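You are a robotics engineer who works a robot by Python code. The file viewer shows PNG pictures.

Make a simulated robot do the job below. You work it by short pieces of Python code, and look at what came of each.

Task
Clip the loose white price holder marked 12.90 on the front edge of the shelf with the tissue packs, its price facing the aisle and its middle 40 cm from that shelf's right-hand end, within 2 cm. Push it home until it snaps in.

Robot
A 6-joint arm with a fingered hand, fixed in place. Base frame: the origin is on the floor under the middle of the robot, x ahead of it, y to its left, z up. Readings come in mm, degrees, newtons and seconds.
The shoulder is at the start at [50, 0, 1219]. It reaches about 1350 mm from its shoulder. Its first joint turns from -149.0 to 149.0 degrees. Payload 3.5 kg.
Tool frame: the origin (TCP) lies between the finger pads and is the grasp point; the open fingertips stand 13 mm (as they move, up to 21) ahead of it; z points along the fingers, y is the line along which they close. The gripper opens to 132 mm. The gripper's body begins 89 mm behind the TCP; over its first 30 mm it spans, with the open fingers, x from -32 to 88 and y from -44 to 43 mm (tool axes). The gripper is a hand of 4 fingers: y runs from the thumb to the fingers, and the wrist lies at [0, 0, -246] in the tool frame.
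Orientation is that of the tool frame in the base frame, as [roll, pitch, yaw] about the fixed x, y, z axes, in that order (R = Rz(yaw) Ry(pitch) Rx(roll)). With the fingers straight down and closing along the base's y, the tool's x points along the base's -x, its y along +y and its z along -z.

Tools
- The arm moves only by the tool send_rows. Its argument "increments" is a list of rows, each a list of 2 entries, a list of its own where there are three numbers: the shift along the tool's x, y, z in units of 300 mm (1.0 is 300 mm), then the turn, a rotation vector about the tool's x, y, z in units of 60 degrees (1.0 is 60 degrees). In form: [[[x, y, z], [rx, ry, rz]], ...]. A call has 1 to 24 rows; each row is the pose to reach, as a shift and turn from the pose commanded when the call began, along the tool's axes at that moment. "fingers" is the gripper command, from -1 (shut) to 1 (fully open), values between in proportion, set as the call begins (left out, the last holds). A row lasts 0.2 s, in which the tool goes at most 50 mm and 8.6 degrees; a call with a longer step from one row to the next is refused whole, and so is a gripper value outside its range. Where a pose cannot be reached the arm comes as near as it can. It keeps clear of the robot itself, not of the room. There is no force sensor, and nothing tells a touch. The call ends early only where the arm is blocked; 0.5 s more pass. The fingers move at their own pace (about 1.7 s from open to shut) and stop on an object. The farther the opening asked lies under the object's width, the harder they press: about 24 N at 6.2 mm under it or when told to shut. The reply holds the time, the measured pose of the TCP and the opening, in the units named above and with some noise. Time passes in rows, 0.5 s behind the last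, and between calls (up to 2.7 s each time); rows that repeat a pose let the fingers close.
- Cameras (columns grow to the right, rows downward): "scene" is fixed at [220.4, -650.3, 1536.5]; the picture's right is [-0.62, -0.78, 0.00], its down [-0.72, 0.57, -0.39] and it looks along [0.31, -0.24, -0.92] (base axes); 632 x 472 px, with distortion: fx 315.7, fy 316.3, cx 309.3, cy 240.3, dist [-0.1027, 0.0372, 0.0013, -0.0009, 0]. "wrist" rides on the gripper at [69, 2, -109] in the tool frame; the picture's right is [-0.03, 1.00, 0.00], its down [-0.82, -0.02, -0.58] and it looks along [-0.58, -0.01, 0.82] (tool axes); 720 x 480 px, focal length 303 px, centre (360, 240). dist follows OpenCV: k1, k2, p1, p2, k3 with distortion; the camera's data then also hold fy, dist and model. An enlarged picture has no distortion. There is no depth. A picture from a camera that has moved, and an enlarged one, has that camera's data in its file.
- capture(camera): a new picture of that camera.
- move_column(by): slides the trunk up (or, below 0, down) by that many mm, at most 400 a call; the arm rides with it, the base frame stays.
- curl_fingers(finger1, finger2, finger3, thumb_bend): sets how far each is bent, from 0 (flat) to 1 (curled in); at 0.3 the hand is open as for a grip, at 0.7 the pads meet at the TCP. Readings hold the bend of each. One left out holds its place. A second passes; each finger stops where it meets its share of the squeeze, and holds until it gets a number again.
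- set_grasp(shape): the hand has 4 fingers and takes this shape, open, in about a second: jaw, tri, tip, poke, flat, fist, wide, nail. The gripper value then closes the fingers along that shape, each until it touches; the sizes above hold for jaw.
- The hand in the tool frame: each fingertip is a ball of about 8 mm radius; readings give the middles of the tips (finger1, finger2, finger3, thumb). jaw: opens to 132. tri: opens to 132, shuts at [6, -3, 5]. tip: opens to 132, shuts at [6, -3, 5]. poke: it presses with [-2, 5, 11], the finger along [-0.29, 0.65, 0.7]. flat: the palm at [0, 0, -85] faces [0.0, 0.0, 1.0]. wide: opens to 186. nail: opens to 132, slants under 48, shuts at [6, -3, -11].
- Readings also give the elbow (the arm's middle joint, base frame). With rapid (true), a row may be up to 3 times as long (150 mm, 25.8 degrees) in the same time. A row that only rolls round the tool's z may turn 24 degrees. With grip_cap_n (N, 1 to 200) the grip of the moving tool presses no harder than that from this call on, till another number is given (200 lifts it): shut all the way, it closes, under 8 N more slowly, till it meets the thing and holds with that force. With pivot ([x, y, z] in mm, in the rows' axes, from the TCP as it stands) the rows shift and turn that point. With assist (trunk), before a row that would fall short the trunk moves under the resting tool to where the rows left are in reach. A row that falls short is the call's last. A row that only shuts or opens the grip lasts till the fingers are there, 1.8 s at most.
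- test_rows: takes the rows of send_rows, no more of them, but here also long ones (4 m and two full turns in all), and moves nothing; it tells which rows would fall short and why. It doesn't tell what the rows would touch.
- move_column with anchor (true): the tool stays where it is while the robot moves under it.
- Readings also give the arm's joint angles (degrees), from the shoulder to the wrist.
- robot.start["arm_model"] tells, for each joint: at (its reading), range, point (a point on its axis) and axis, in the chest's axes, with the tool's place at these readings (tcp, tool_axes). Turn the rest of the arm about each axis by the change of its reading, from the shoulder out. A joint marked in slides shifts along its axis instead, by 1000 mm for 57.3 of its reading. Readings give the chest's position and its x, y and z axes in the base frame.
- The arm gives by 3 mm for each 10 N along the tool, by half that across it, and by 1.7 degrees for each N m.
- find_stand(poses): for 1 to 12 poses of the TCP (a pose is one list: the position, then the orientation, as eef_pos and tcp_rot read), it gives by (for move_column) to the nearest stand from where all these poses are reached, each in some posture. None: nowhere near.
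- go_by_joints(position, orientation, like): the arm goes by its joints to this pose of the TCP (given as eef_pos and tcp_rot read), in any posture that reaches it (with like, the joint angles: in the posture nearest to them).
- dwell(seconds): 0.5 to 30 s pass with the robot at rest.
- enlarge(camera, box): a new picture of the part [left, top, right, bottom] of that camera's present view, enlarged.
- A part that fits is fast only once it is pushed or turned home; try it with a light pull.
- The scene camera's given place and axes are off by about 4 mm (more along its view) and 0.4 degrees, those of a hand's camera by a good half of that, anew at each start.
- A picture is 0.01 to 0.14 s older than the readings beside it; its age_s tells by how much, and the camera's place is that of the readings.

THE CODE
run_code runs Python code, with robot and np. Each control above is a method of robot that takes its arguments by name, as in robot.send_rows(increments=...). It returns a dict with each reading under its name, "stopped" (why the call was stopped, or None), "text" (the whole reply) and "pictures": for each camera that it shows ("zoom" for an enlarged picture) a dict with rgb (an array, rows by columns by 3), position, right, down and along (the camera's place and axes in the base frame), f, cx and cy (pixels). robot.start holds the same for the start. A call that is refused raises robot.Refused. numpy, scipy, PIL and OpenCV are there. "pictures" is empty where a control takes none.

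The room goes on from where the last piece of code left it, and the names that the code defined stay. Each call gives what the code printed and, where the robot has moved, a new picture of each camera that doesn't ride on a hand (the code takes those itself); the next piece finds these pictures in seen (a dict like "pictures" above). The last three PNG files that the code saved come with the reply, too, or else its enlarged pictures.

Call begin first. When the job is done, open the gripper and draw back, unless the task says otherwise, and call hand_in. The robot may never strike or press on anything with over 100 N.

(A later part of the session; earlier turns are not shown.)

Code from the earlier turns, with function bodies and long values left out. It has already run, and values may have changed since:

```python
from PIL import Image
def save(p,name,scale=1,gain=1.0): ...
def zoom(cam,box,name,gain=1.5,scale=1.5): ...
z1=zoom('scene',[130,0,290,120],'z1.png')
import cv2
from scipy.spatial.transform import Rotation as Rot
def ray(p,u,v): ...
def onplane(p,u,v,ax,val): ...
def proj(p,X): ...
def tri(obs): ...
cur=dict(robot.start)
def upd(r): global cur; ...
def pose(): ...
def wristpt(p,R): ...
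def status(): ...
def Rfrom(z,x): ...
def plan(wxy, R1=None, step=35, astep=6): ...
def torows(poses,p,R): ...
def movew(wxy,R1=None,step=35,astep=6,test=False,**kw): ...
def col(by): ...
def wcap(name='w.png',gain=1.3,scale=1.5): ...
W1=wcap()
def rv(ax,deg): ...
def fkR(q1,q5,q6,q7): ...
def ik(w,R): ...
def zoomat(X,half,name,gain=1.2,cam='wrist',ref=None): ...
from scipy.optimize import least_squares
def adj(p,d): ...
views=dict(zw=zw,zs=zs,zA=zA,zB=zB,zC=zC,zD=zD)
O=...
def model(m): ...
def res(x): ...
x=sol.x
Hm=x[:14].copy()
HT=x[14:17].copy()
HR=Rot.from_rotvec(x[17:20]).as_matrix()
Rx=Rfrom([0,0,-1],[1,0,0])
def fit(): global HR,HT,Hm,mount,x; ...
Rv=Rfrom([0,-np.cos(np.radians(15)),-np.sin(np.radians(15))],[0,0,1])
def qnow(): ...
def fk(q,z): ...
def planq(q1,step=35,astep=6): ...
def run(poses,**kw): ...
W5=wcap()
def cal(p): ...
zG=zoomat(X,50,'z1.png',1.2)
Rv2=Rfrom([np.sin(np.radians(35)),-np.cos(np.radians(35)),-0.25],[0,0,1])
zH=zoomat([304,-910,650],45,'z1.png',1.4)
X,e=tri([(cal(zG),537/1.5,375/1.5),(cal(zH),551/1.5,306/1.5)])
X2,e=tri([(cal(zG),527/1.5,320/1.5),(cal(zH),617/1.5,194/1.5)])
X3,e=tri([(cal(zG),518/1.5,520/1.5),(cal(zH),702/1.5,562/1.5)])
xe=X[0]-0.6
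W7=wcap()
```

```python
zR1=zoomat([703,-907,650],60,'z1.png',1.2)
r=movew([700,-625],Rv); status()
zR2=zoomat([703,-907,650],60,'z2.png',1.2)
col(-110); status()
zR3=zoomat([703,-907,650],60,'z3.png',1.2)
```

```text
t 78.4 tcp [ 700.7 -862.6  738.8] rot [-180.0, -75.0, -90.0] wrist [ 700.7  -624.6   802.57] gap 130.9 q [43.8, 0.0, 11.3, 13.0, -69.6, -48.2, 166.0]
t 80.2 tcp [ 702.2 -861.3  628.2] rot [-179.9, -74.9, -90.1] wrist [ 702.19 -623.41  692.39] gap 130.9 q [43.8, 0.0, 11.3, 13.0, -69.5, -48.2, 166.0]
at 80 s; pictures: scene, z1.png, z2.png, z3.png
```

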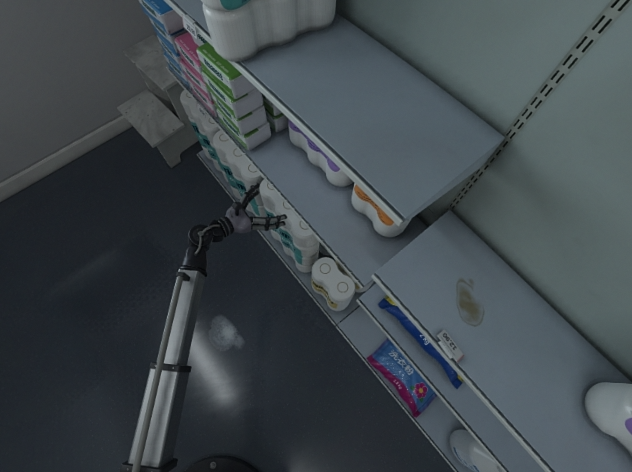

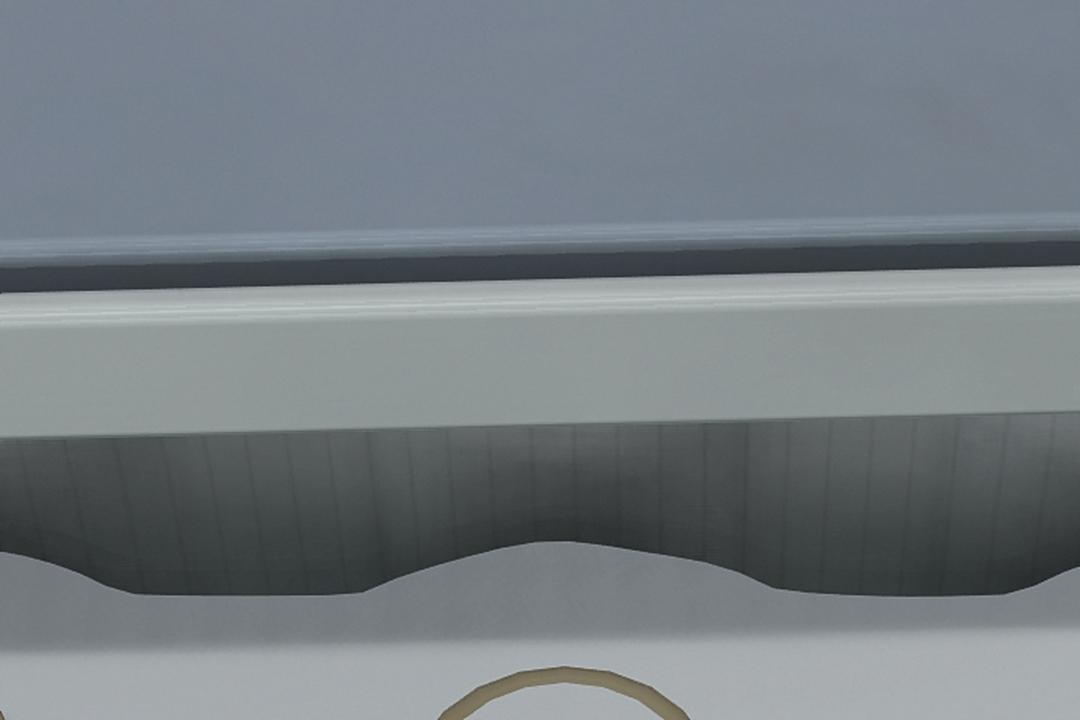

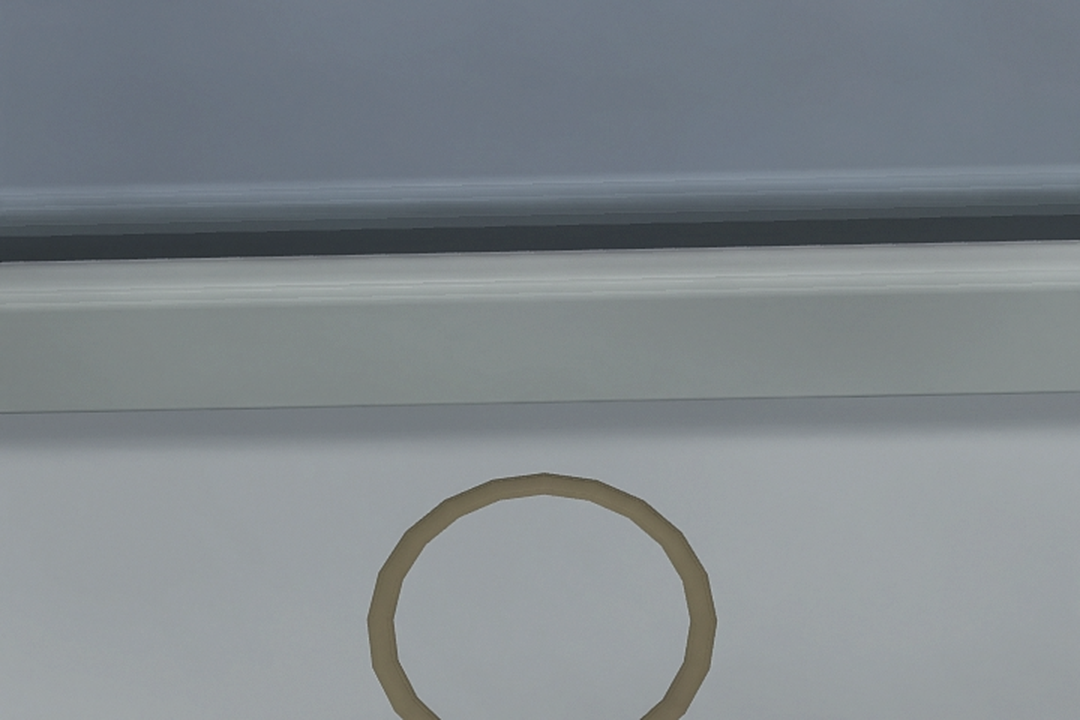

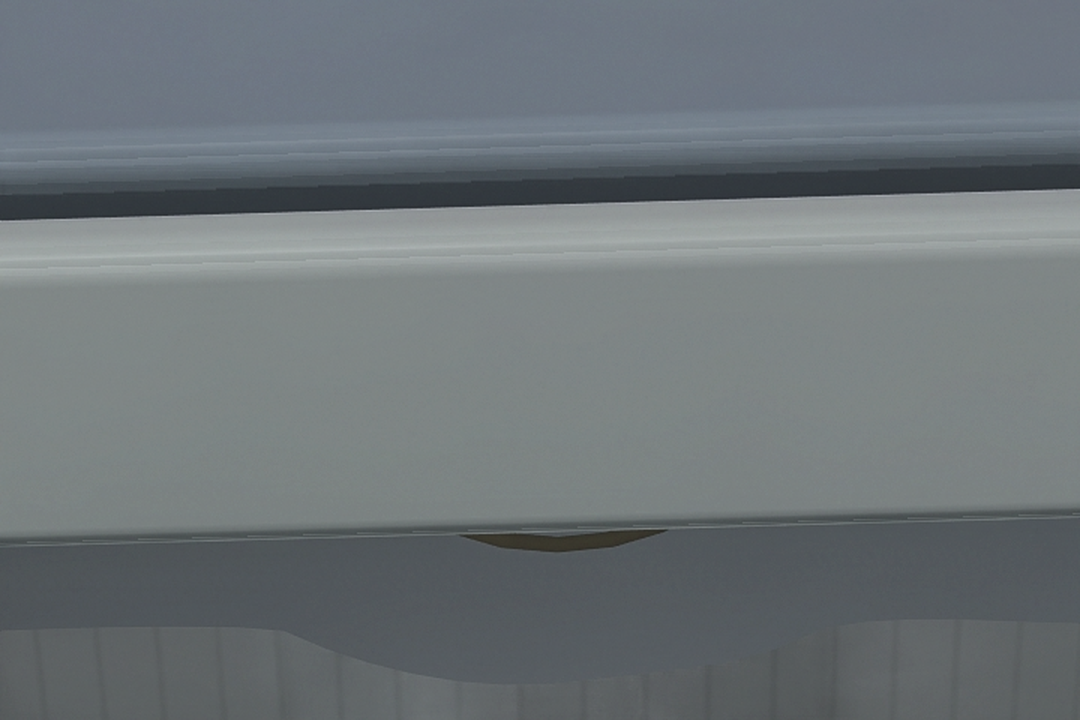

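```python
RD=[(zR1,[(0,293),(1080,266)],[(0,438),(1080,411)]),(zR2,[(0,262),(1080,240)],[(0,413),(1080,392)]),(zR3,[(0,220),(1080,189)],[(0,547),(1080,517)]),
    (zG,[(0,371),(520,359)],[(0,538),(510,523)]),(zH,[(0,279),(540,262)],[(0,584),(690,566)])]
def railres(y,data=RD,rr=1.9):
    yf,T,zt,zb,sl=y[:5]; D=y[5:].reshape(-1,6); out=[]
    dirv=np.array([1,sl,0])
    for i,(p,tops,bots) in enumerate(data):
        c=adj(p,mount+D[i])
        for uvs,cen,sg in ((tops,[703,yf-T+rr,zt-rr],1),(bots,[703,yf-rr,zb+rr],-1)):
            for u,v in uvs:
                o,d=ray(c,u/1.5,v/1.5); n=np.cross(d,dirv); n/=np.linalg.norm(n); n*=np.sign(n[2])
                out.append((n@(o-cen)-sg*rr)/0.1)
        out+=list(D[i]/[.5,.5,.5,.12,.12,.12])
    out.append((T-4.5)/0.3)
    return np.array(out)
s=least_squares(railres,np.r_[-906,4.5,657,640,0,np.zeros(6*len(RD))]); print(s.cost,s.x[:4],np.degrees(s.x[4])); print(s.x[5:].reshape(-1,6)); print(np.sqrt(np.diag(np.linalg.inv(s.jac.T@s.jac)))[:5])
print('roll top',tri([(cal(W7),537/1.5,350/1.5),(cal(zR2),542/1.5,622/1.5)]))
print('8.50',onplane(z1,447/1.5,655/1.5,1,-903),'25.90',onplane(z1,372/1.5,170/1.5,1,-903))
print('green pack corner',onplane(cal(W7),228/1.5,252/1.5,2,658))
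```

```text
8.126040088841002 [-903.58    4.55  660.34  642.63] -0.016496176044585743
[[-0.    0.08 -0.15 -0.04 -0.01  0.07]
 [ 0.01  0.58  0.07 -0.11  0.    0.02]
 [ 0.   -0.13  0.24  0.02 -0.    0.02]
 [-0.    0.04 -0.13 -0.02 -0.01  0.08]
 [-0.01 -0.57 -0.03  0.13 -0.01  0.08]]
[1.33 0.2  0.99 1.15 0.  ]
roll top (array([ 705.36, -942.25,  542.95]), array([0.07, 0.07]))
8.50 [1240.46 -903.    599.97] 25.90 [1020.77 -903.   1053.32]
green pack corner [ 904.22 -933.05  658.  ]
at 80 s; pictures: none, as the robot has not moved
```

```python
r=movew([680,-520],Rv); col(250); r=movew([380,-480],Rv,fingers=-1); status()
a=np.radians(25); Rl=Rfrom([0,-np.cos(a),-np.sin(a)],[0,0,-1])
q=ik([-30,-560],Rl)[0]; print(q,qnow())
ps=planq(q); T=np.array([b[0] for b in ps]); print(len(ps),T.min(0),T.max(0))
run(ps); status()
r=movew([-30,-650],Rl); status()
zI=zoomat([48,-918,803],55,'z1.png',1.4)
```

```text
t 87.0 tcp [ 380.2 -717.4  878.3] rot [179.8, -75.3, -89.6] wrist [ 379.4  -479.07  940.83] gap 70.9 q [55.4, 0.0, 2.2, 3.7, -65.3, -37.2, 159.8]
[  97.98  565.48   16.58  -26.16 -108.35] [ 55.37 582.23 -65.11 -37.09 159.64]
33 [ -30.   -785.88  820.35] [ 367.35 -722.87  873.06]
t 94.6 tcp [ -30.6 -783.2  837.2] rot [179.9, 65.0, 89.8] wrist [ -30.25 -559.89  941.33] gap 0.0 q [98.0, 0.0, 1.8, 3.1, 16.4, -26.3, -108.1]
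t 95.6 tcp [ -29.6 -871.3  835.6] rot [-179.9, 64.2, 89.7] wrist [ -28.01 -649.47  942.84] gap 0.0 q [96.8, 0.0, 4.3, 5.6, 13.4, -26.6, -104.9]
at 96 s; pictures: scene, z1.png
```

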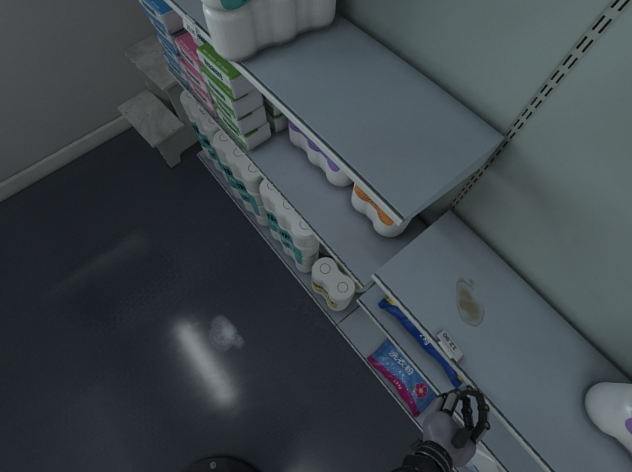

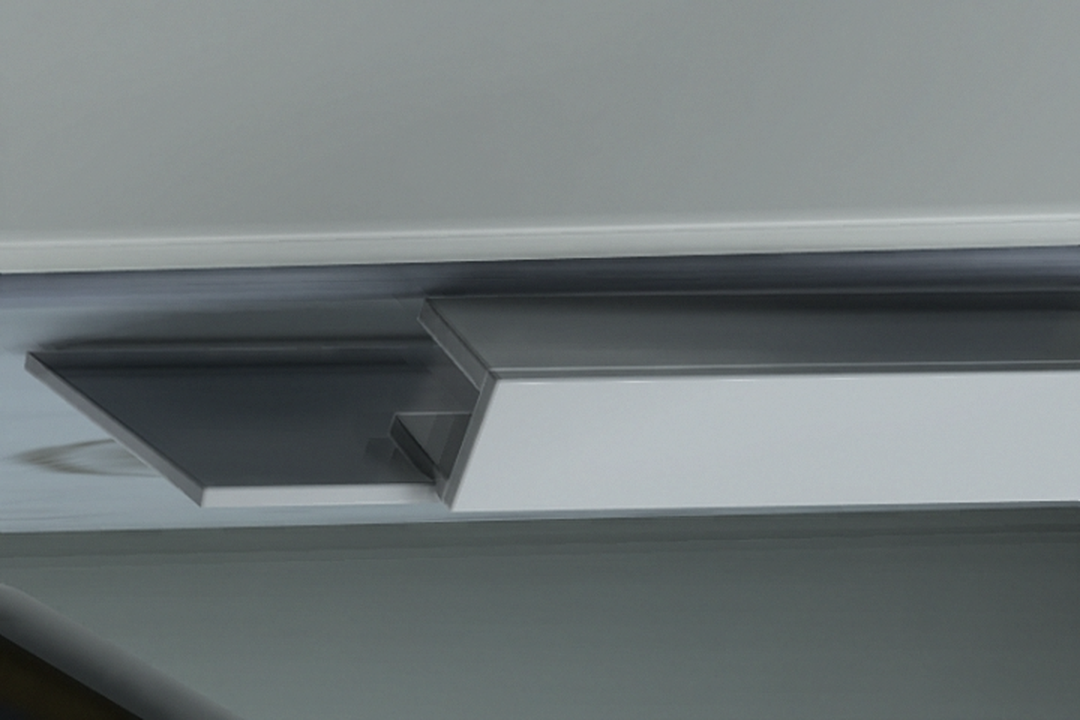

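```python
views.update(zI=zI)
O['zI']=dict(cBL=(497,379),cFL=(452,510),tipO=(426,297),tipI=(418,317),inB=(478,390),TL=(201,506),TLb=(204,487),BLb=(28,351),BL=(25,367))
vn=list(views); fit()
c=adj(zI,mount+x[26:].reshape(-1,6)[-1])
c12,s12=np.cos(np.radians(12)),np.sin(np.radians(12))
def toclip(h): return np.array([h[0],h[2]*c12-h[1]*s12,h[1]*c12+h[2]*s12])  # X,F,U
for nm,uv in dict(fl_in_tip=(396,414),fl_out_tip=(389,433),fl_in_top=(445,478),back_in_tip=(418,317),back_out_tip=(426,297),cB=(497,379),cF=(452,510)).items():
    o,d=ray(c,uv[0]/1.5,uv[1]/1.5); o=HR.T@(o-HT); d=HR.T@d; h=o+d*(-21-o[0])/d[0]; print(nm,toclip(h))
for k,v in model(Hm).items(): print(k,toclip(v),HT+HR@np.array(v))
for uv in ((0,273),(1080,246)):
    print(onplane(c,uv[0]/1.5,uv[1]/1.5,1,-906.5))
```

```text
25.196831399353265 204
model [ 70.02  29.87   1.13  42.08   3.85  -8.23   2.08  -0.2   -6.   -10.33  -6.29  -9.03   2.35  -7.18]
T [  64.56 -915.6   810.45] [21.11  0.08 -6.31]
mount [-0.2   1.34 -7.3  -0.05 -0.13 -0.05]
[[-0.72  0.11 -0.05  0.   -0.14  0.07]
 [-1.4  -0.34 -0.05 -0.03 -0.09  0.37]
 [ 0.54 -0.04  0.05  0.02  0.06  0.05]
 [-0.14  0.31 -0.19 -0.03 -0.03  0.  ]
 [-0.66 -0.28  0.22  0.05 -0.02 -0.03]
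 [ 0.08  0.38 -0.27 -0.01 -0.03 -0.03]
 [-0.09 -0.18 -0.48 -0.   -0.03 -0.  ]
 [ 0.38  0.15  0.51 -0.04  0.08 -0.06]
 [ 0.56 -0.27 -0.19 -0.01  0.06 -0.01]]
[0.4  0.38 0.82 0.   0.   0.   0.6  0.83 0.88 0.13 0.14 0.11]
fl_in_tip [-21.    -1.92  -6.97]
fl_out_tip [-21.    -0.65  -7.03]
fl_in_top [-21.    -1.74   0.37]
back_in_tip [-21.    -7.54  -8.12]
back_out_tip [-21.    -8.85  -7.98]
cB [-21.    -8.77   1.97]
cF [-21.    -0.7    2.19]
TL [-35.01   0.     0.  ] [  29.76 -911.75  810.51]
TR [35.01  0.    0.  ] [  99.36 -919.44  810.4 ]
BL [-35.01   6.21 -29.22] [  26.68 -939.45  799.75]
BR [ 35.01   6.21 -29.22] [  96.28 -947.14  799.65]
TLb [-35.01  -1.11  -0.23] [  29.8  -911.35  809.45]
BLb [-35.01   5.11 -29.46] [  26.73 -939.05  798.69]
cBL [-21.04  -8.85   2.06] [  44.36 -906.77  804.2 ]
cBR [21.04 -8.85  2.06] [  86.18 -911.39  804.14]
cFL [-21.04  -0.63   1.99] [  43.87 -911.28  811.05]
cFR [21.04 -0.63  1.99] [  85.69 -915.9   810.99]
tipO [-21.04  -8.86  -8.01] [  43.42 -915.15  798.69]
tipI [-21.04  -7.53  -8.03] [  43.34 -915.88  799.8 ]
inB [-21.04  -7.51   0.8 ] [  44.16 -908.54  804.63]
[  16.52 -906.5   797.88]
[  75.77 -906.5   797.89]
at 96 s; pictures: none, as the robot has not moved
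```

```python
col(200); status()
q=ik([65,-925],Rx)[0]; print(q)
ps=planq(q); T=np.array([b[0] for b in ps]); print(len(ps),T.min(0),T.max(0))
run(ps); status()
r=upd(robot.set_grasp(shape='nail'))
def grip(v,n=8,**kw):
    return upd(robot.send_rows(increments=[[[0,0,0],[0,0,0]]]*n,fingers=float(v),**kw))
r=grip(-0.34); print(r['fingertips'],r['finger_gap']); status()
W8=wcap()
zN=zoom('wrist',[230,140,490,313],'z1.png',2.2)
```

```text
t 98.4 tcp [ -29.3 -871.3 1036. ] rot [-179.9, 64.3, 89.7] wrist [ -27.71 -649.28 1142.85] gap 0.0 q [96.9, 0.0, 4.3, 5.6, 13.5, -26.5, -105.1]
[ 88.98 925.15   0.   -90.     1.02]
20 [ -22.88 -925.29  896.45] [  65.   -879.06 1023.93]
t 102.8 tcp [  65.6 -925.   895.2] rot [179.9, 0.0, 0.6] wrist [  65.6  -924.57 1141.6 ] gap 0.0 q [89.0, 0.0, 12.1, 13.3, 0.1, -89.9, 0.4]
[[17.5, 30.2, -10.4], [-18.2, 29.5, -11.2], [-18.5, -30.0, -10.6], [17.8, -29.9, -11.3]] 42.9
t 107.1 tcp [  65.8 -925.   895.2] rot [179.9, 0.0, 0.6] wrist [  65.8  -924.57 1141.6 ] gap 42.9 q [89.0, 0.0, 12.1, 13.3, 0.1, -89.9, 0.5]
at 107 s; pictures: scene, w.png, z1.png
```

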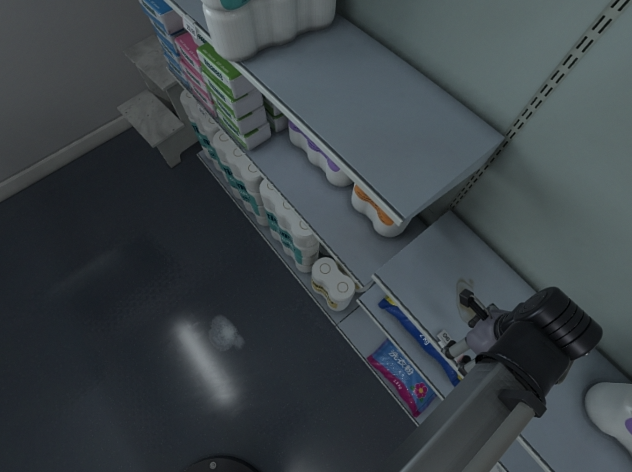

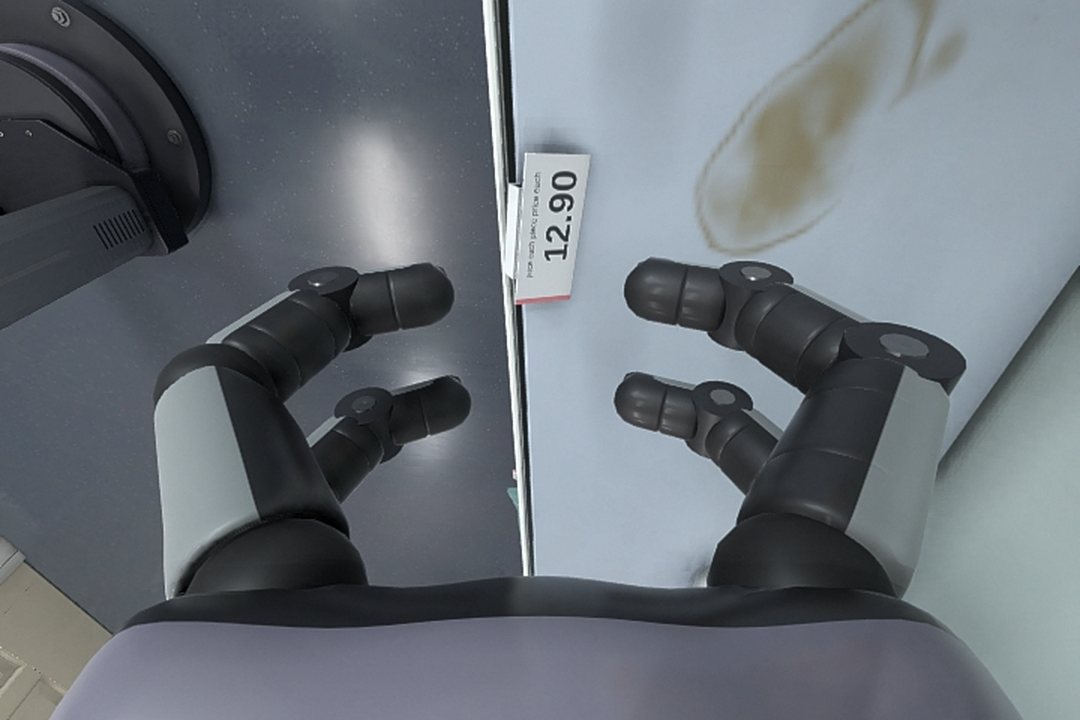

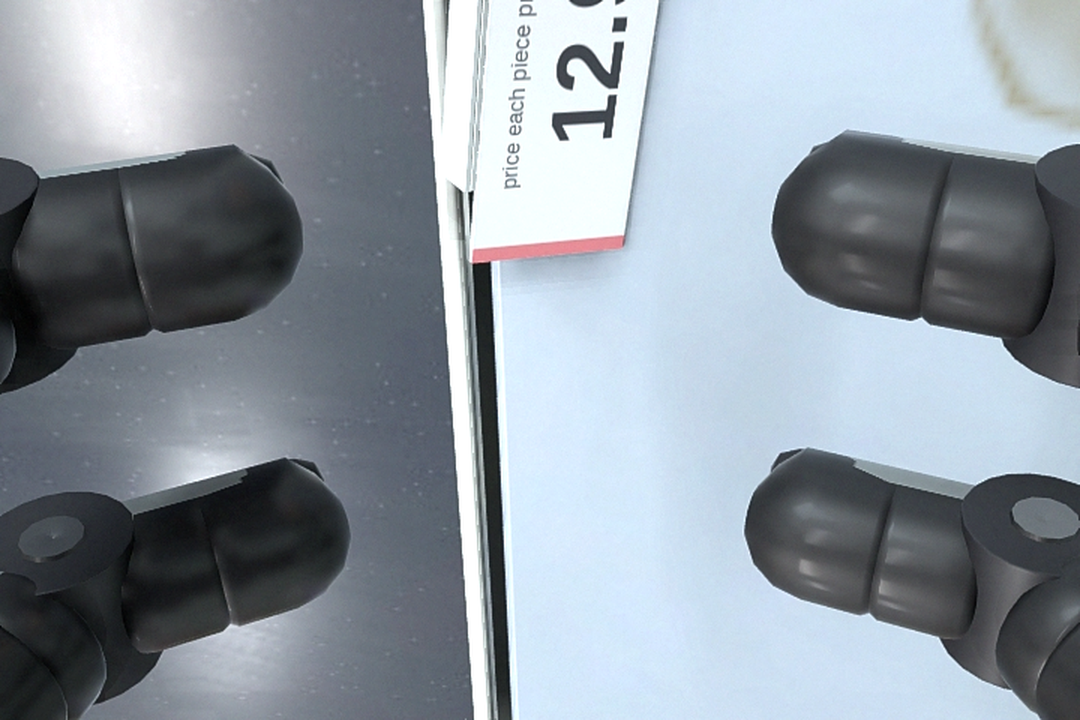

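```python
p,R=pose()
def intool(pic,p,R,m=None):
    c=adj(pic,mount if m is None else m); q=dict(c); q['position']=R.T@(c['position']-p)
    for k in('right','down','along'): q[k]=R.T@c[k]
    return q
cT=intool(zN,p,R); print(cT['position'])
im=np.clip(zN['rgb']*2.2,0,255).astype(np.uint8); im=cv2.resize(im,None,fx=1.5,fy=1.5,interpolation=cv2.INTER_CUBIC)
def circ(im,c,X,rad,colr,s=1.5):
    d=np.array(X)-c['position']; L=np.linalg.norm(d); d/=L; e1=np.cross(d,[0.3,0.5,0.8]); e1/=np.linalg.norm(e1); e2=np.cross(d,e1)
    P_=np.array([proj(c,X+rad*(np.cos(t)*e1+np.sin(t)*e2))*s for t in np.linspace(0,2*np.pi,60)])
    cv2.polylines(im,[np.round(P_*8).astype(np.int32)],True,colr,1,cv2.LINE_AA,3)
for sx in(18,-18):
    for sy in (29.7,-29.7):
        circ(im,cT,np.array([sx,sy,-11.]),8,(255,0,0)); circ(im,intool(zN,p,R,np.zeros(6)),np.array([sx,sy,-11.]),8,(0,255,0))
Image.fromarray(im).save('o.png')
def shifted(c,dx): q=dict(c); q['position']=c['position']+np.array([dx,0,0]); return q
print(tri([(shifted(cT,-18),270/1.5,158/1.5),(shifted(cT,18),312/1.5,461/1.5)]))
print(tri([(shifted(cT,-18),813/1.5,148/1.5),(shifted(cT,18),780/1.5,454/1.5)]))
```

```text
[  71.39    2.59 -116.34]
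(array([  5.26, -25.05,  -4.94]), array([0.38, 0.38]))
(array([ 5.1 , 26.54, -5.27]), array([0.06, 0.06]))
at 107 s; pictures: o.png
```

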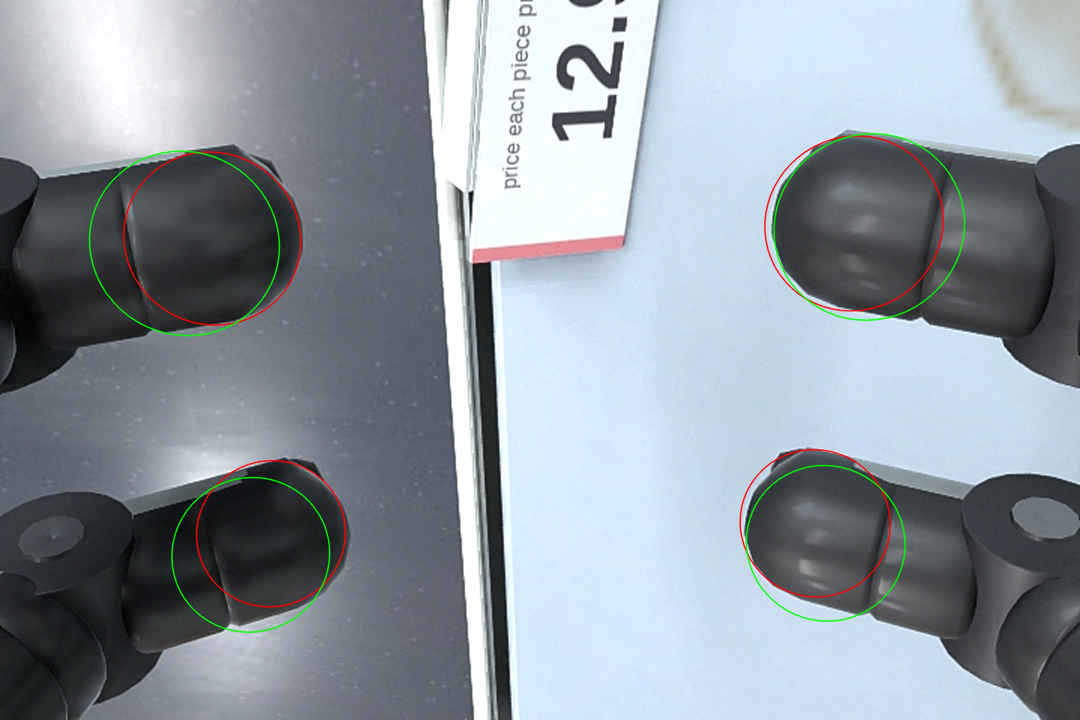

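```python
def movet(txy,R1=None,**kw):
    p,R=pose(); R1=R if R1 is None else R1
    return movew(np.array(txy[:2])-246.4*R1[:2,2],R1,**kw)
def setz(z): 
    return col(z-pose()[0][2])
hx=HR[:,0].copy(); hx[2]=0; hx/=np.linalg.norm(hx)
Rg=Rfrom([0,0,-1],hx)
r=grip(-0.30); print(r['finger_gap'],r['fingertips'])
movet([63.6,-924.5],Rg); setz(822); status()
zP=zoom('wrist',[210,70,510,270],'z1.png',1.3)
p,R=pose(); c=cal(zP)
im=cv2.resize(np.clip(zP['rgb']*1.3,0,255).astype(np.uint8),None,fx=1.5,fy=1.5,interpolation=cv2.INTER_CUBIC)
for k,v in model(Hm).items():
    X=HT+HR@np.array(v); uv=proj(c,X)*1.5; cv2.circle(im,(int(uv[0]),int(uv[1])),3,(255,0,0),1); print(k,R.T@(X-p))
Image.fromarray(im).save('z1.png')
```

```text
44.1 [[18.6, 30.7, -11.6], [-17.3, 31.1, -10.4], [-18.0, -30.7, -11.5], [18.3, -30.8, -10.9]]
t 110.8 tcp [  61.8 -925.5  820.2] rot [179.9, -0.1, -6.3] wrist [  61.42 -925.03 1066.6 ] gap 44.1 q [89.2, 0.0, 12.1, 13.3, 0.1, -89.9, 7.0]
TL [-33.37 -10.17   9.62]
TR [ 36.65 -10.16   9.84]
BL [-33.41  17.68  20.42]
BR [36.61 17.69 20.65]
TLb [-33.38 -10.58  10.67]
BLb [-33.41  17.28  21.48]
cBL [-19.42 -16.73  15.94]
cBR [ 22.66 -16.73  16.07]
cFL [-19.4  -12.18   9.1 ]
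cFR [ 22.68 -12.18   9.23]
tipO [-19.44  -8.31  21.47]
tipI [-19.43  -7.57  20.36]
inB [-19.42 -14.95  15.51]
at 111 s; pictures: scene, z1.png
```

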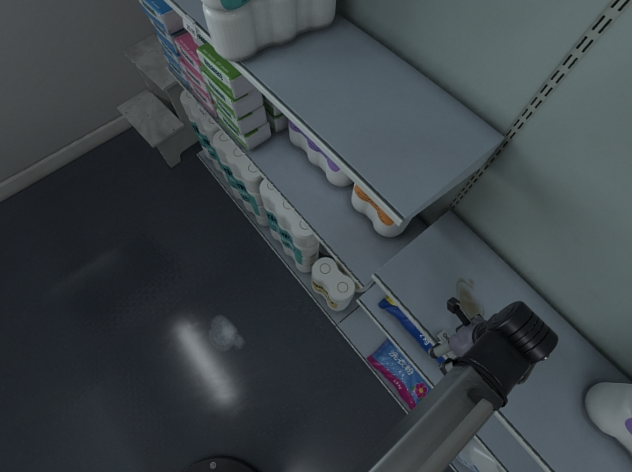

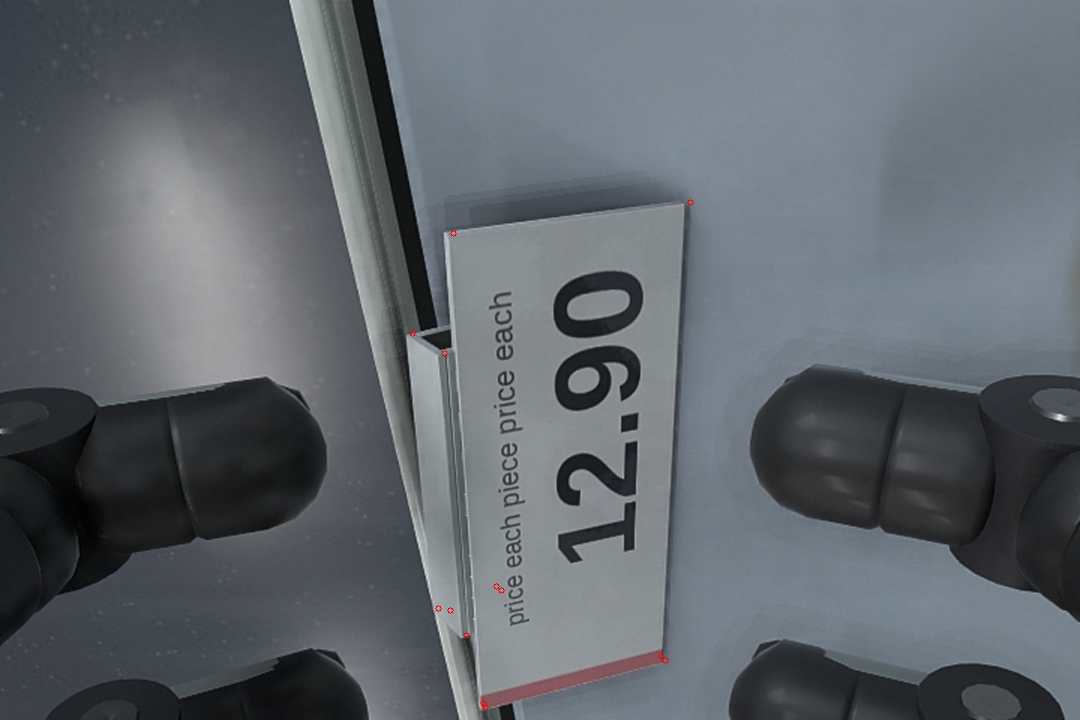

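```python
HM={k:np.array(v,float) for k,v in model(Hm).items()}
for k in ('TLb','BLb','tipO','tipI','inB'): HM[{'TLb':'TRb','BLb':'BRb'}.get(k,k+'R')]=HM[k]*[-1,1,1]
def pnp(c,cl,T0,R0,s=1.5,verbose=True):
    def f(y):
        Rr=R0@Rot.from_rotvec(y[3:]).as_matrix()
        return np.concatenate([proj(c,y[:3]+Rr@HM[k])*s-uv for k,uv in cl.items()])
    so=least_squares(f,np.r_[T0,0,0,0]); T=so.x[:3]; Rr=R0@Rot.from_rotvec(so.x[3:]).as_matrix()
    if verbose: print('pnp rms',np.sqrt(np.mean(so.fun**2)),'sd',np.sqrt(np.diag(np.linalg.inv(so.jac.T@so.jac)))*[1,1,1,57,57,57])
    return T,Rr
p,R=pose()
Tt,Rt=pnp(intool(zP,p,R),dict(TR=(448,233),BR=(685,203),BL=(663,656),TL=(481,705),cBR=(408,335),cFR=(441,354),cFL=(464,637)),R.T@(HT-p),R.T@HR)
for k in ('BLb','BRb','cBL','cBR','tipO','tipOR'): print(k,Tt+Rt@HM[k])
col(-21); status()
p,R=pose()
movet(p+R@np.array([1.6,0,0]))
p,R=pose(); movet(p+R@np.array([0,45,0]),step=3); status(); print(cur['fingertips'])
zP=zoom('wrist',[210,70,510,270],'z1.png',1.3)
```

```text
pnp rms 1.3310810663013068 sd [0.15 0.06 0.35 0.39 0.28 0.12]
BLb [-33.23  16.75  22.07]
BRb [36.79 16.66 21.48]
cBL [-19.35 -17.24  16.17]
cBR [ 22.72 -17.3   15.82]
tipO [-19.29  -8.86  21.75]
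tipOR [22.78 -8.91 21.4 ]
t 111.8 tcp [  62.  -924.   799.8] rot [179.9, -0.1, -6.3] wrist [  61.62 -923.53 1046.2 ] gap 44.1 q [89.2, 0.0, 12.1, 13.3, 0.1, -89.9, 7.0]
t 115.4 tcp [  59.9 -970.6  800.3] rot [179.9, -0.1, -6.3] wrist [  59.52 -970.13 1046.7 ] gap 44.2 q [89.4, 0.0, 13.4, 14.6, 0.1, -89.9, 6.8]
[[18.6, 30.7, -11.6], [-17.3, 31.1, -10.4], [-18.0, -30.7, -11.5], [18.3, -30.8, -10.9]]
at 115 s; pictures: scene, z1.png
```

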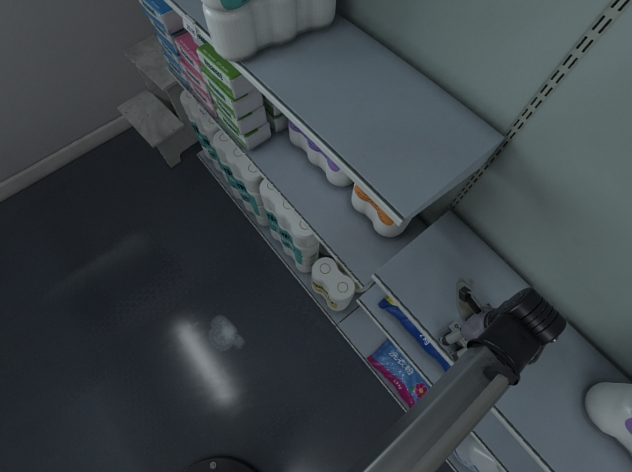

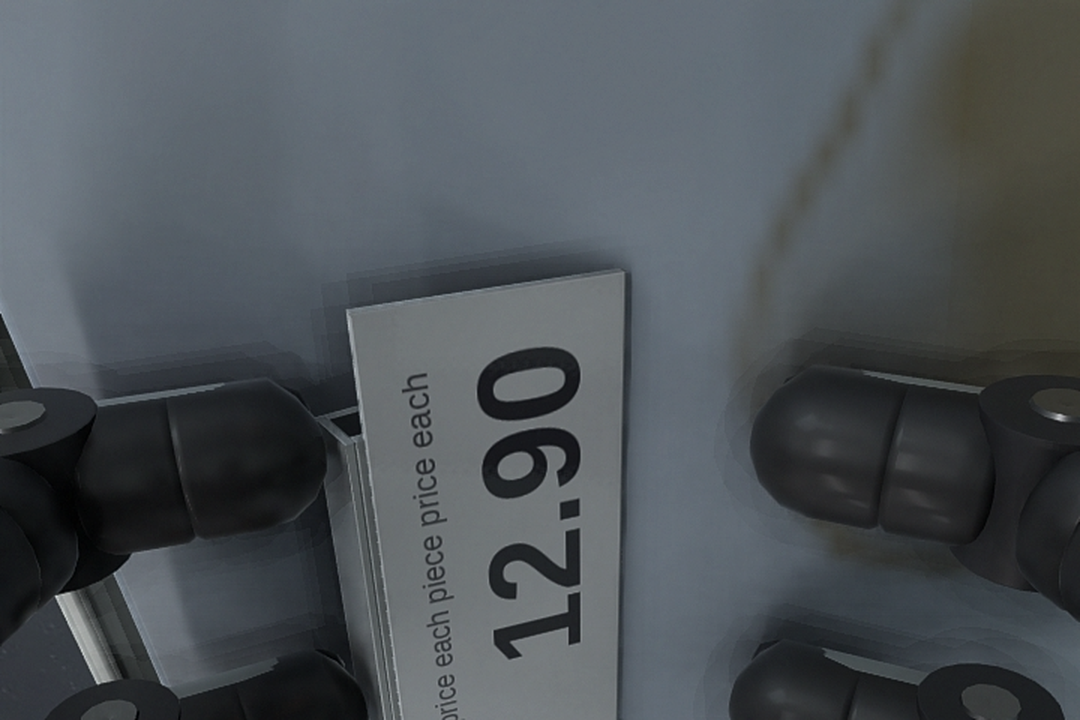

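```python
p,R=pose(); movet(p+R@np.array([0,-7.5,0]),step=3); status()
BOX=[225,125,495,305]
zP=zoom('wrist',BOX,'z1.png',1.6)
```

```text
t 116.5 tcp [  59.8 -961.7  801.3] rot [179.8, -0.1, -6.3] wrist [  59.47 -960.8  1047.7 ] gap 44.2 q [89.4, 0.0, 13.2, 14.4, 0.1, -89.9, 6.9]
at 116 s; pictures: scene, z1.png
```

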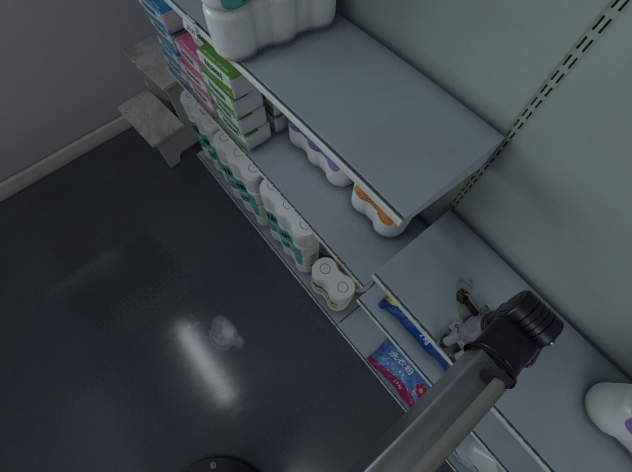

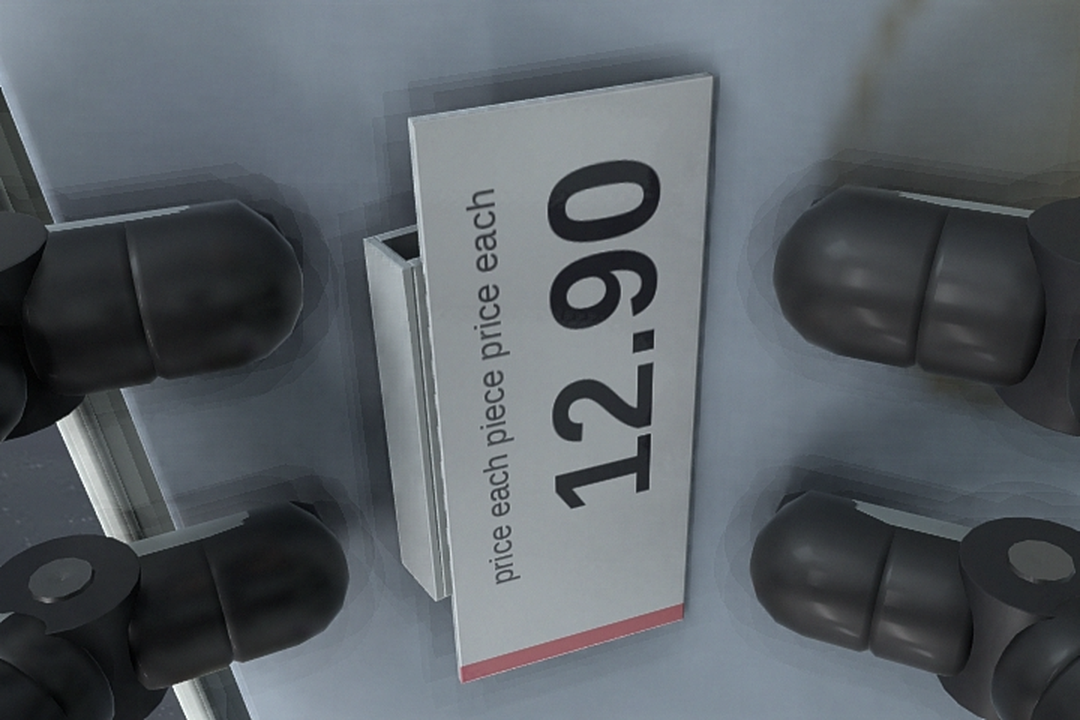

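```python
p,R=pose(); CT=intool(zP,p,R)
Tt,Rt=pnp(CT,dict(TR=(414,123),BR=(712,77),BL=(683,618),TL=(462,683),cBR=(364,240),cFR=(404,267),cFL=(437,601),cBL=(401,560)),Tt,Rt)
def show(Tt,Rt,keys=('BLb','BRb','cBL','cBR','tipO','tipOR')):
    for k in keys: print(k,Tt+Rt@HM[k])
    print('euler',Rot.from_matrix(Rt).as_euler('xyz',degrees=True))
show(Tt,Rt)
```

```text
pnp rms 1.077049793900129 sd [0.12 0.05 0.23 0.27 0.2  0.09]
BLb [-33.23  16.98   2.71]
BRb [36.79 16.98  2.95]
cBL [-19.24 -17.01  -2.92]
cBR [ 22.83 -17.01  -2.77]
tipO [-19.26  -8.61   2.63]
tipOR [22.82 -8.61  2.78]
euler [-158.64   -0.2    -0.  ]
at 116 s; pictures: none, as the robot has not moved
```

```python
def rel(dx=0,dy=0,dz=0,rot=(0,0,0),n=2,**kw):
    rows=[[[dx*(i+1)/n/300,dy*(i+1)/n/300,dz*(i+1)/n/300],[float(a)*(i+1)/n/60 for a in rot]] for i in range(n)]
    r=upd(robot.send_rows(increments=rows,**kw))
    if 'short' in r['text']: print(r['text'])
    return r
rel(dx=1.8,dy=1.0); status()
col(-5.0); status(); print(cur['fingertips'])
zP=zoom('wrist',BOX,'z1.png',1.6)
```

```text
t 117.0 tcp [  61.  -962.4  800.7] rot [179.8, -0.1, -6.3] wrist [  60.67 -961.5  1047.1 ] gap 44.2 q [89.3, 0.0, 13.2, 14.4, 0.1, -89.9, 6.9]
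t 117.8 tcp [  61.  -962.5  796.8] rot [179.7, -0.1, -6.3] wrist [  60.71 -961.17 1043.2 ] gap 45.8 q [89.3, 0.0, 13.2, 14.4, 0.1, -89.8, 6.9]
[[17.4, 30.2, -11.6], [-18.1, 31.0, -12.5], [-18.5, -31.5, -11.8], [18.3, -30.8, -10.9]]
at 118 s; pictures: scene, z1.png
```

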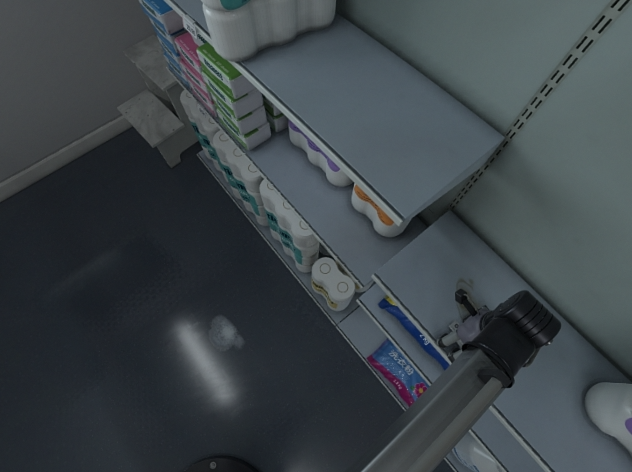

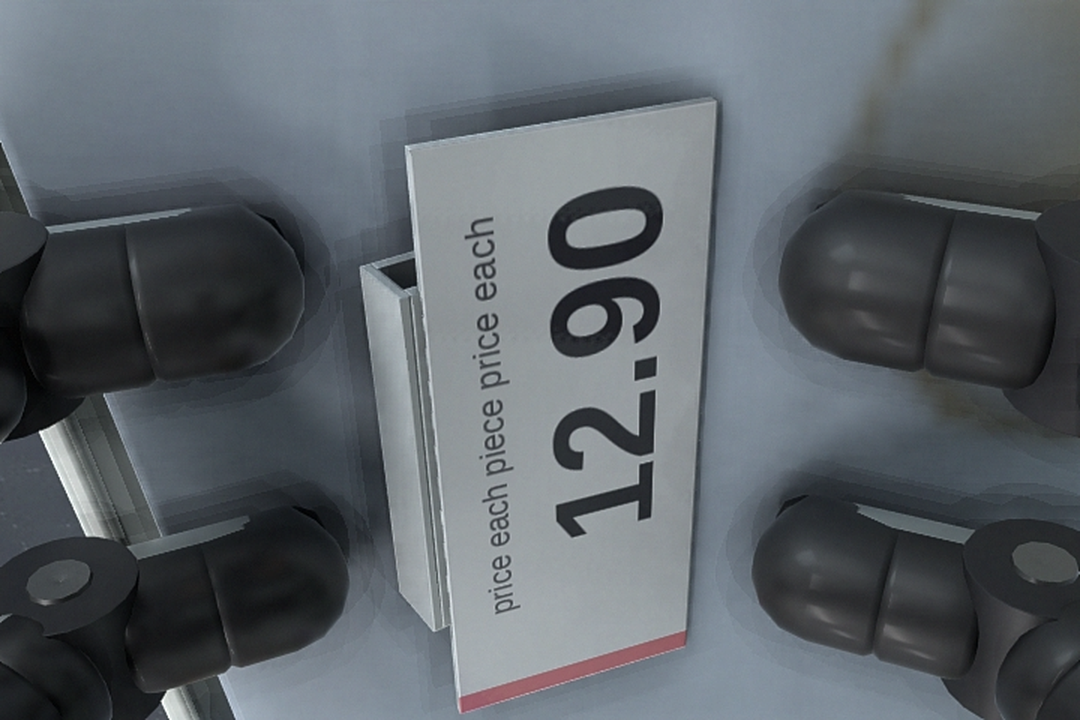

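```python
Tt,Rt=pnp(CT,dict(TR=(411,151),BR=(717,101),BL=(686,645),TL=(461,713),cBR=(360,267),cFR=(401,294),cFL=(434,631),cBL=(399,590)),Tt,Rt); show(Tt,Rt)
r=grip(-1,n=12,grip_cap_n=5); status(); print(cur['fingertips'])
zP=zoom('wrist',BOX,'z1.png',1.6)
```

```text
pnp rms 1.2229743359410044 sd [0.12 0.05 0.22 0.26 0.19 0.09]
BLb [-34.18  17.    -1.36]
BRb [35.84 17.   -1.1 ]
cBL [-20.18 -16.99  -6.99]
cBR [ 21.89 -16.99  -6.83]
tipO [-20.2   -8.58  -1.44]
tipOR [21.87 -8.58 -1.28]
euler [-158.64   -0.21   -0.  ]
t 120.5 tcp [  60.9 -962.6  796.3] rot [179.8, -0.1, -6.3] wrist [  60.57 -961.7  1042.7 ] gap 31.0 q [89.3, 0.0, 13.2, 14.4, 0.1, -89.8, 6.9]
[[18.2, 21.0, -11.7], [-18.0, 21.7, -12.4], [-18.4, -22.1, -12.5], [18.1, -24.0, -12.6]]
at 120 s; pictures: scene, z1.png
```

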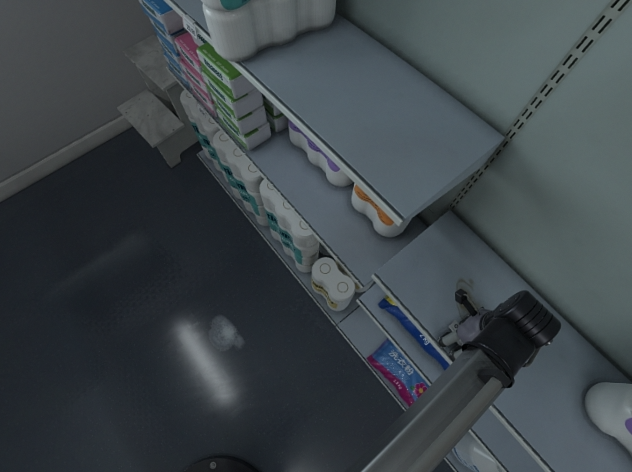

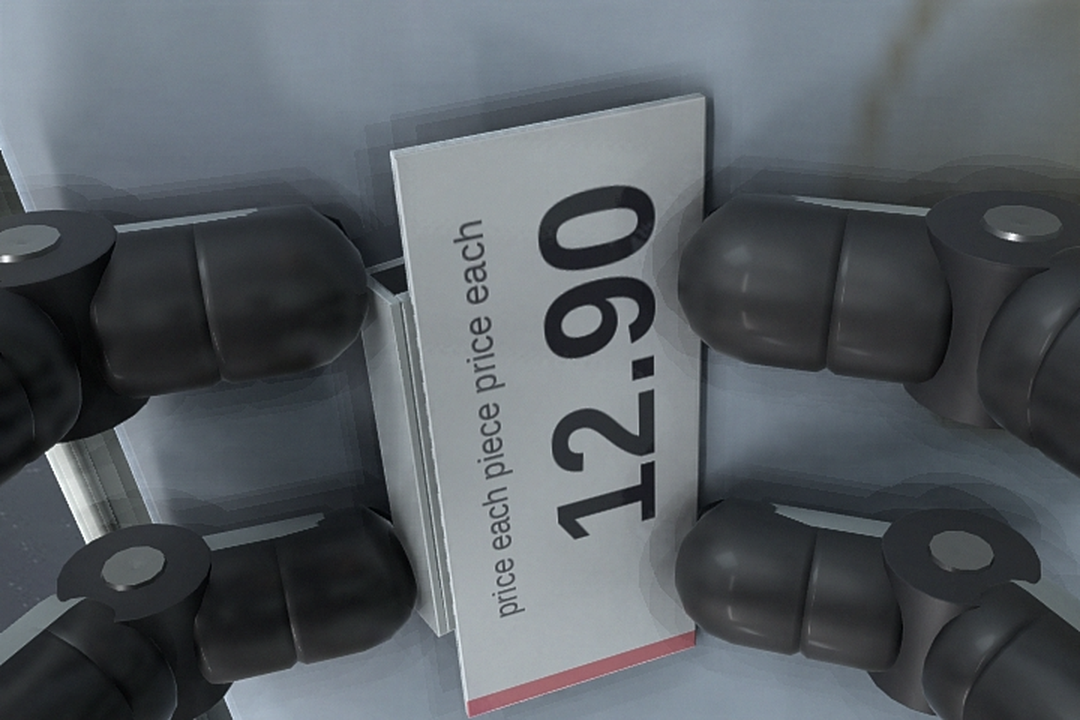

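```python
Tt,Rt=pnp(CT,dict(TR=(396,156),BR=(705,97),BL=(695,645),TL=(470,717),cFR=(391,298),cFL=(440,636)),Tt,Rt); show(Tt,Rt)
col(4); col(4); upd(robot.dwell(seconds=1)); status(); print(cur['fingertips'])
zP=zoom('wrist',BOX,'z1.png',1.6)
```

```text
pnp rms 1.4117147918542943 sd [0.14 0.05 0.25 0.3  0.2  0.09]
BLb [-33.67  18.24  -2.03]
BRb [36.3  15.81 -1.29]
cBL [-20.84 -16.29  -7.14]
cBR [ 21.21 -17.75  -6.69]
tipO [-20.6   -7.82  -1.7 ]
tipOR [21.45 -9.28 -1.25]
euler [-159.35   -0.61   -1.99]
t 122.8 tcp [  61.4 -961.7  803.6] rot [179.9, -0.1, -6.3] wrist [  61.02 -961.23 1050.  ] gap 30.0 q [89.3, 0.0, 13.2, 14.4, 0.1, -89.9, 6.9]
[[17.6, 21.1, -10.8], [-18.0, 22.3, -10.3], [-18.1, -21.7, -11.7], [18.1, -24.0, -12.6]]
at 123 s; pictures: scene, z1.png
```

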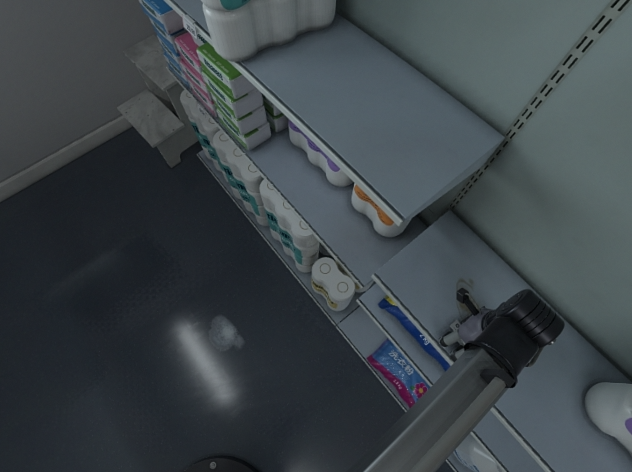

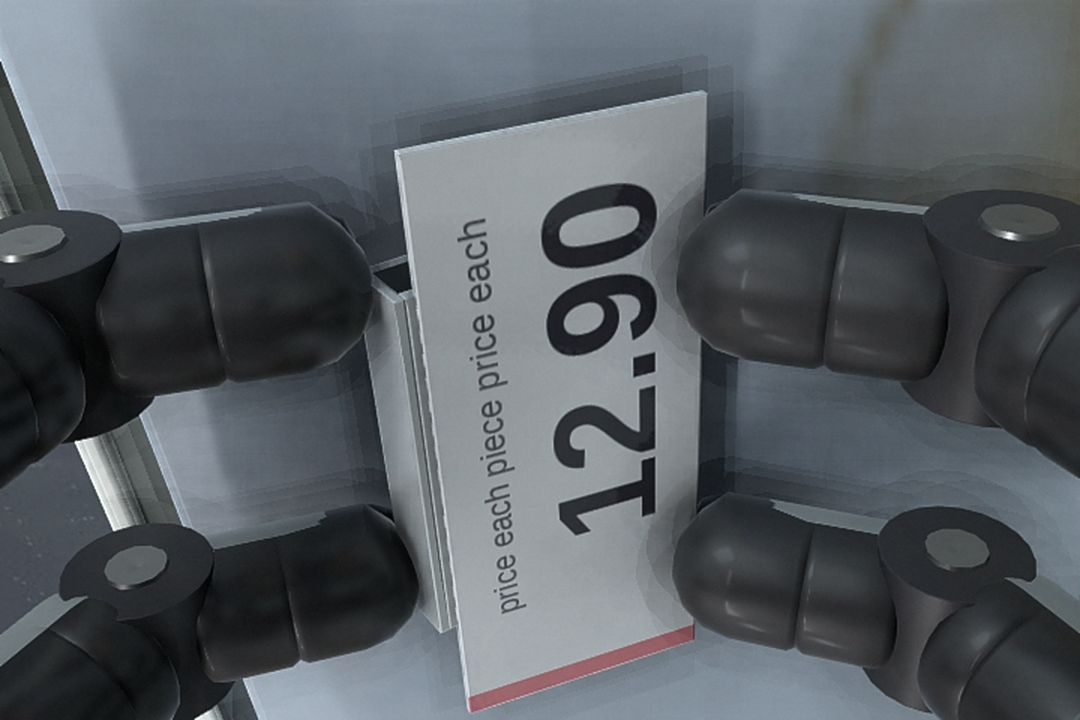

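```python
def crop_diff(a,b):
    A_=cv2.cvtColor(a['rgb'],cv2.COLOR_RGB2GRAY).astype(np.float32); B_=cv2.cvtColor(b['rgb'],cv2.COLOR_RGB2GRAY).astype(np.float32)
    out=[]
    for (u,v) in ((600,225),(600,500),(470,250),(500,580)):
        u=int(u/1.5);v=int(v/1.5); t=A_[v-25:v+25,u-22:u+22]; w_=B_[v-45:v+45,u-42:u+42]
        m=cv2.matchTemplate(w_,t,cv2.TM_CCOEFF_NORMED); _,mx,_,l=cv2.minMaxLoc(m); out.append((l[0]-20,l[1]-20,round(mx,2)))
    return out
z0=zP
upd(robot.dwell(seconds=20)); z1_=zoom('wrist',BOX,'z1.png',1.6); print(crop_diff(z0,z1_))
upd(robot.send_rows(increments=[[[0,a/300,0],[0,0,0]] for a in (20,0,20,0)]+[[[a/300,0,0],[0,0,0]] for a in (20,-10,20,0)]))
z2_=zoom('wrist',BOX,'z1.png',1.6); print(crop_diff(z0,z2_)); status()
grip(-1,n=8,grip_cap_n=9); upd(robot.dwell(seconds=10)); z3_=zoom('wrist',BOX,'z2.png',1.6); print(crop_diff(z0,z3_)); status()
```

```text
[(-1, -1, 0.99), (-1, 0, 0.99), (-3, -1, 0.93), (-1, -1, 0.96)]
[(0, -1, 0.99), (1, 0, 0.98), (-1, -1, 0.98), (1, 0, 0.96)]
t 145.4 tcp [  59.2 -962.5  803.4] rot [179.9, -0.1, -6.3] wrist [  58.82 -962.03 1049.8 ] gap 29.7 q [89.5, 0.0, 13.2, 14.4, 0.1, -89.9, 6.8]
[(0, -1, 0.99), (1, 0, 0.99), (-2, -1, 0.91), (1, -1, 0.9)]
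t 157.1 tcp [  59.3 -962.5  803.4] rot [179.9, -0.1, -6.3] wrist [  58.92 -962.03 1049.8 ] gap 29.6 q [89.5, 0.0, 13.2, 14.4, 0.1, -89.9, 6.8]
at 157 s; pictures: scene, z1.png, z2.png
```

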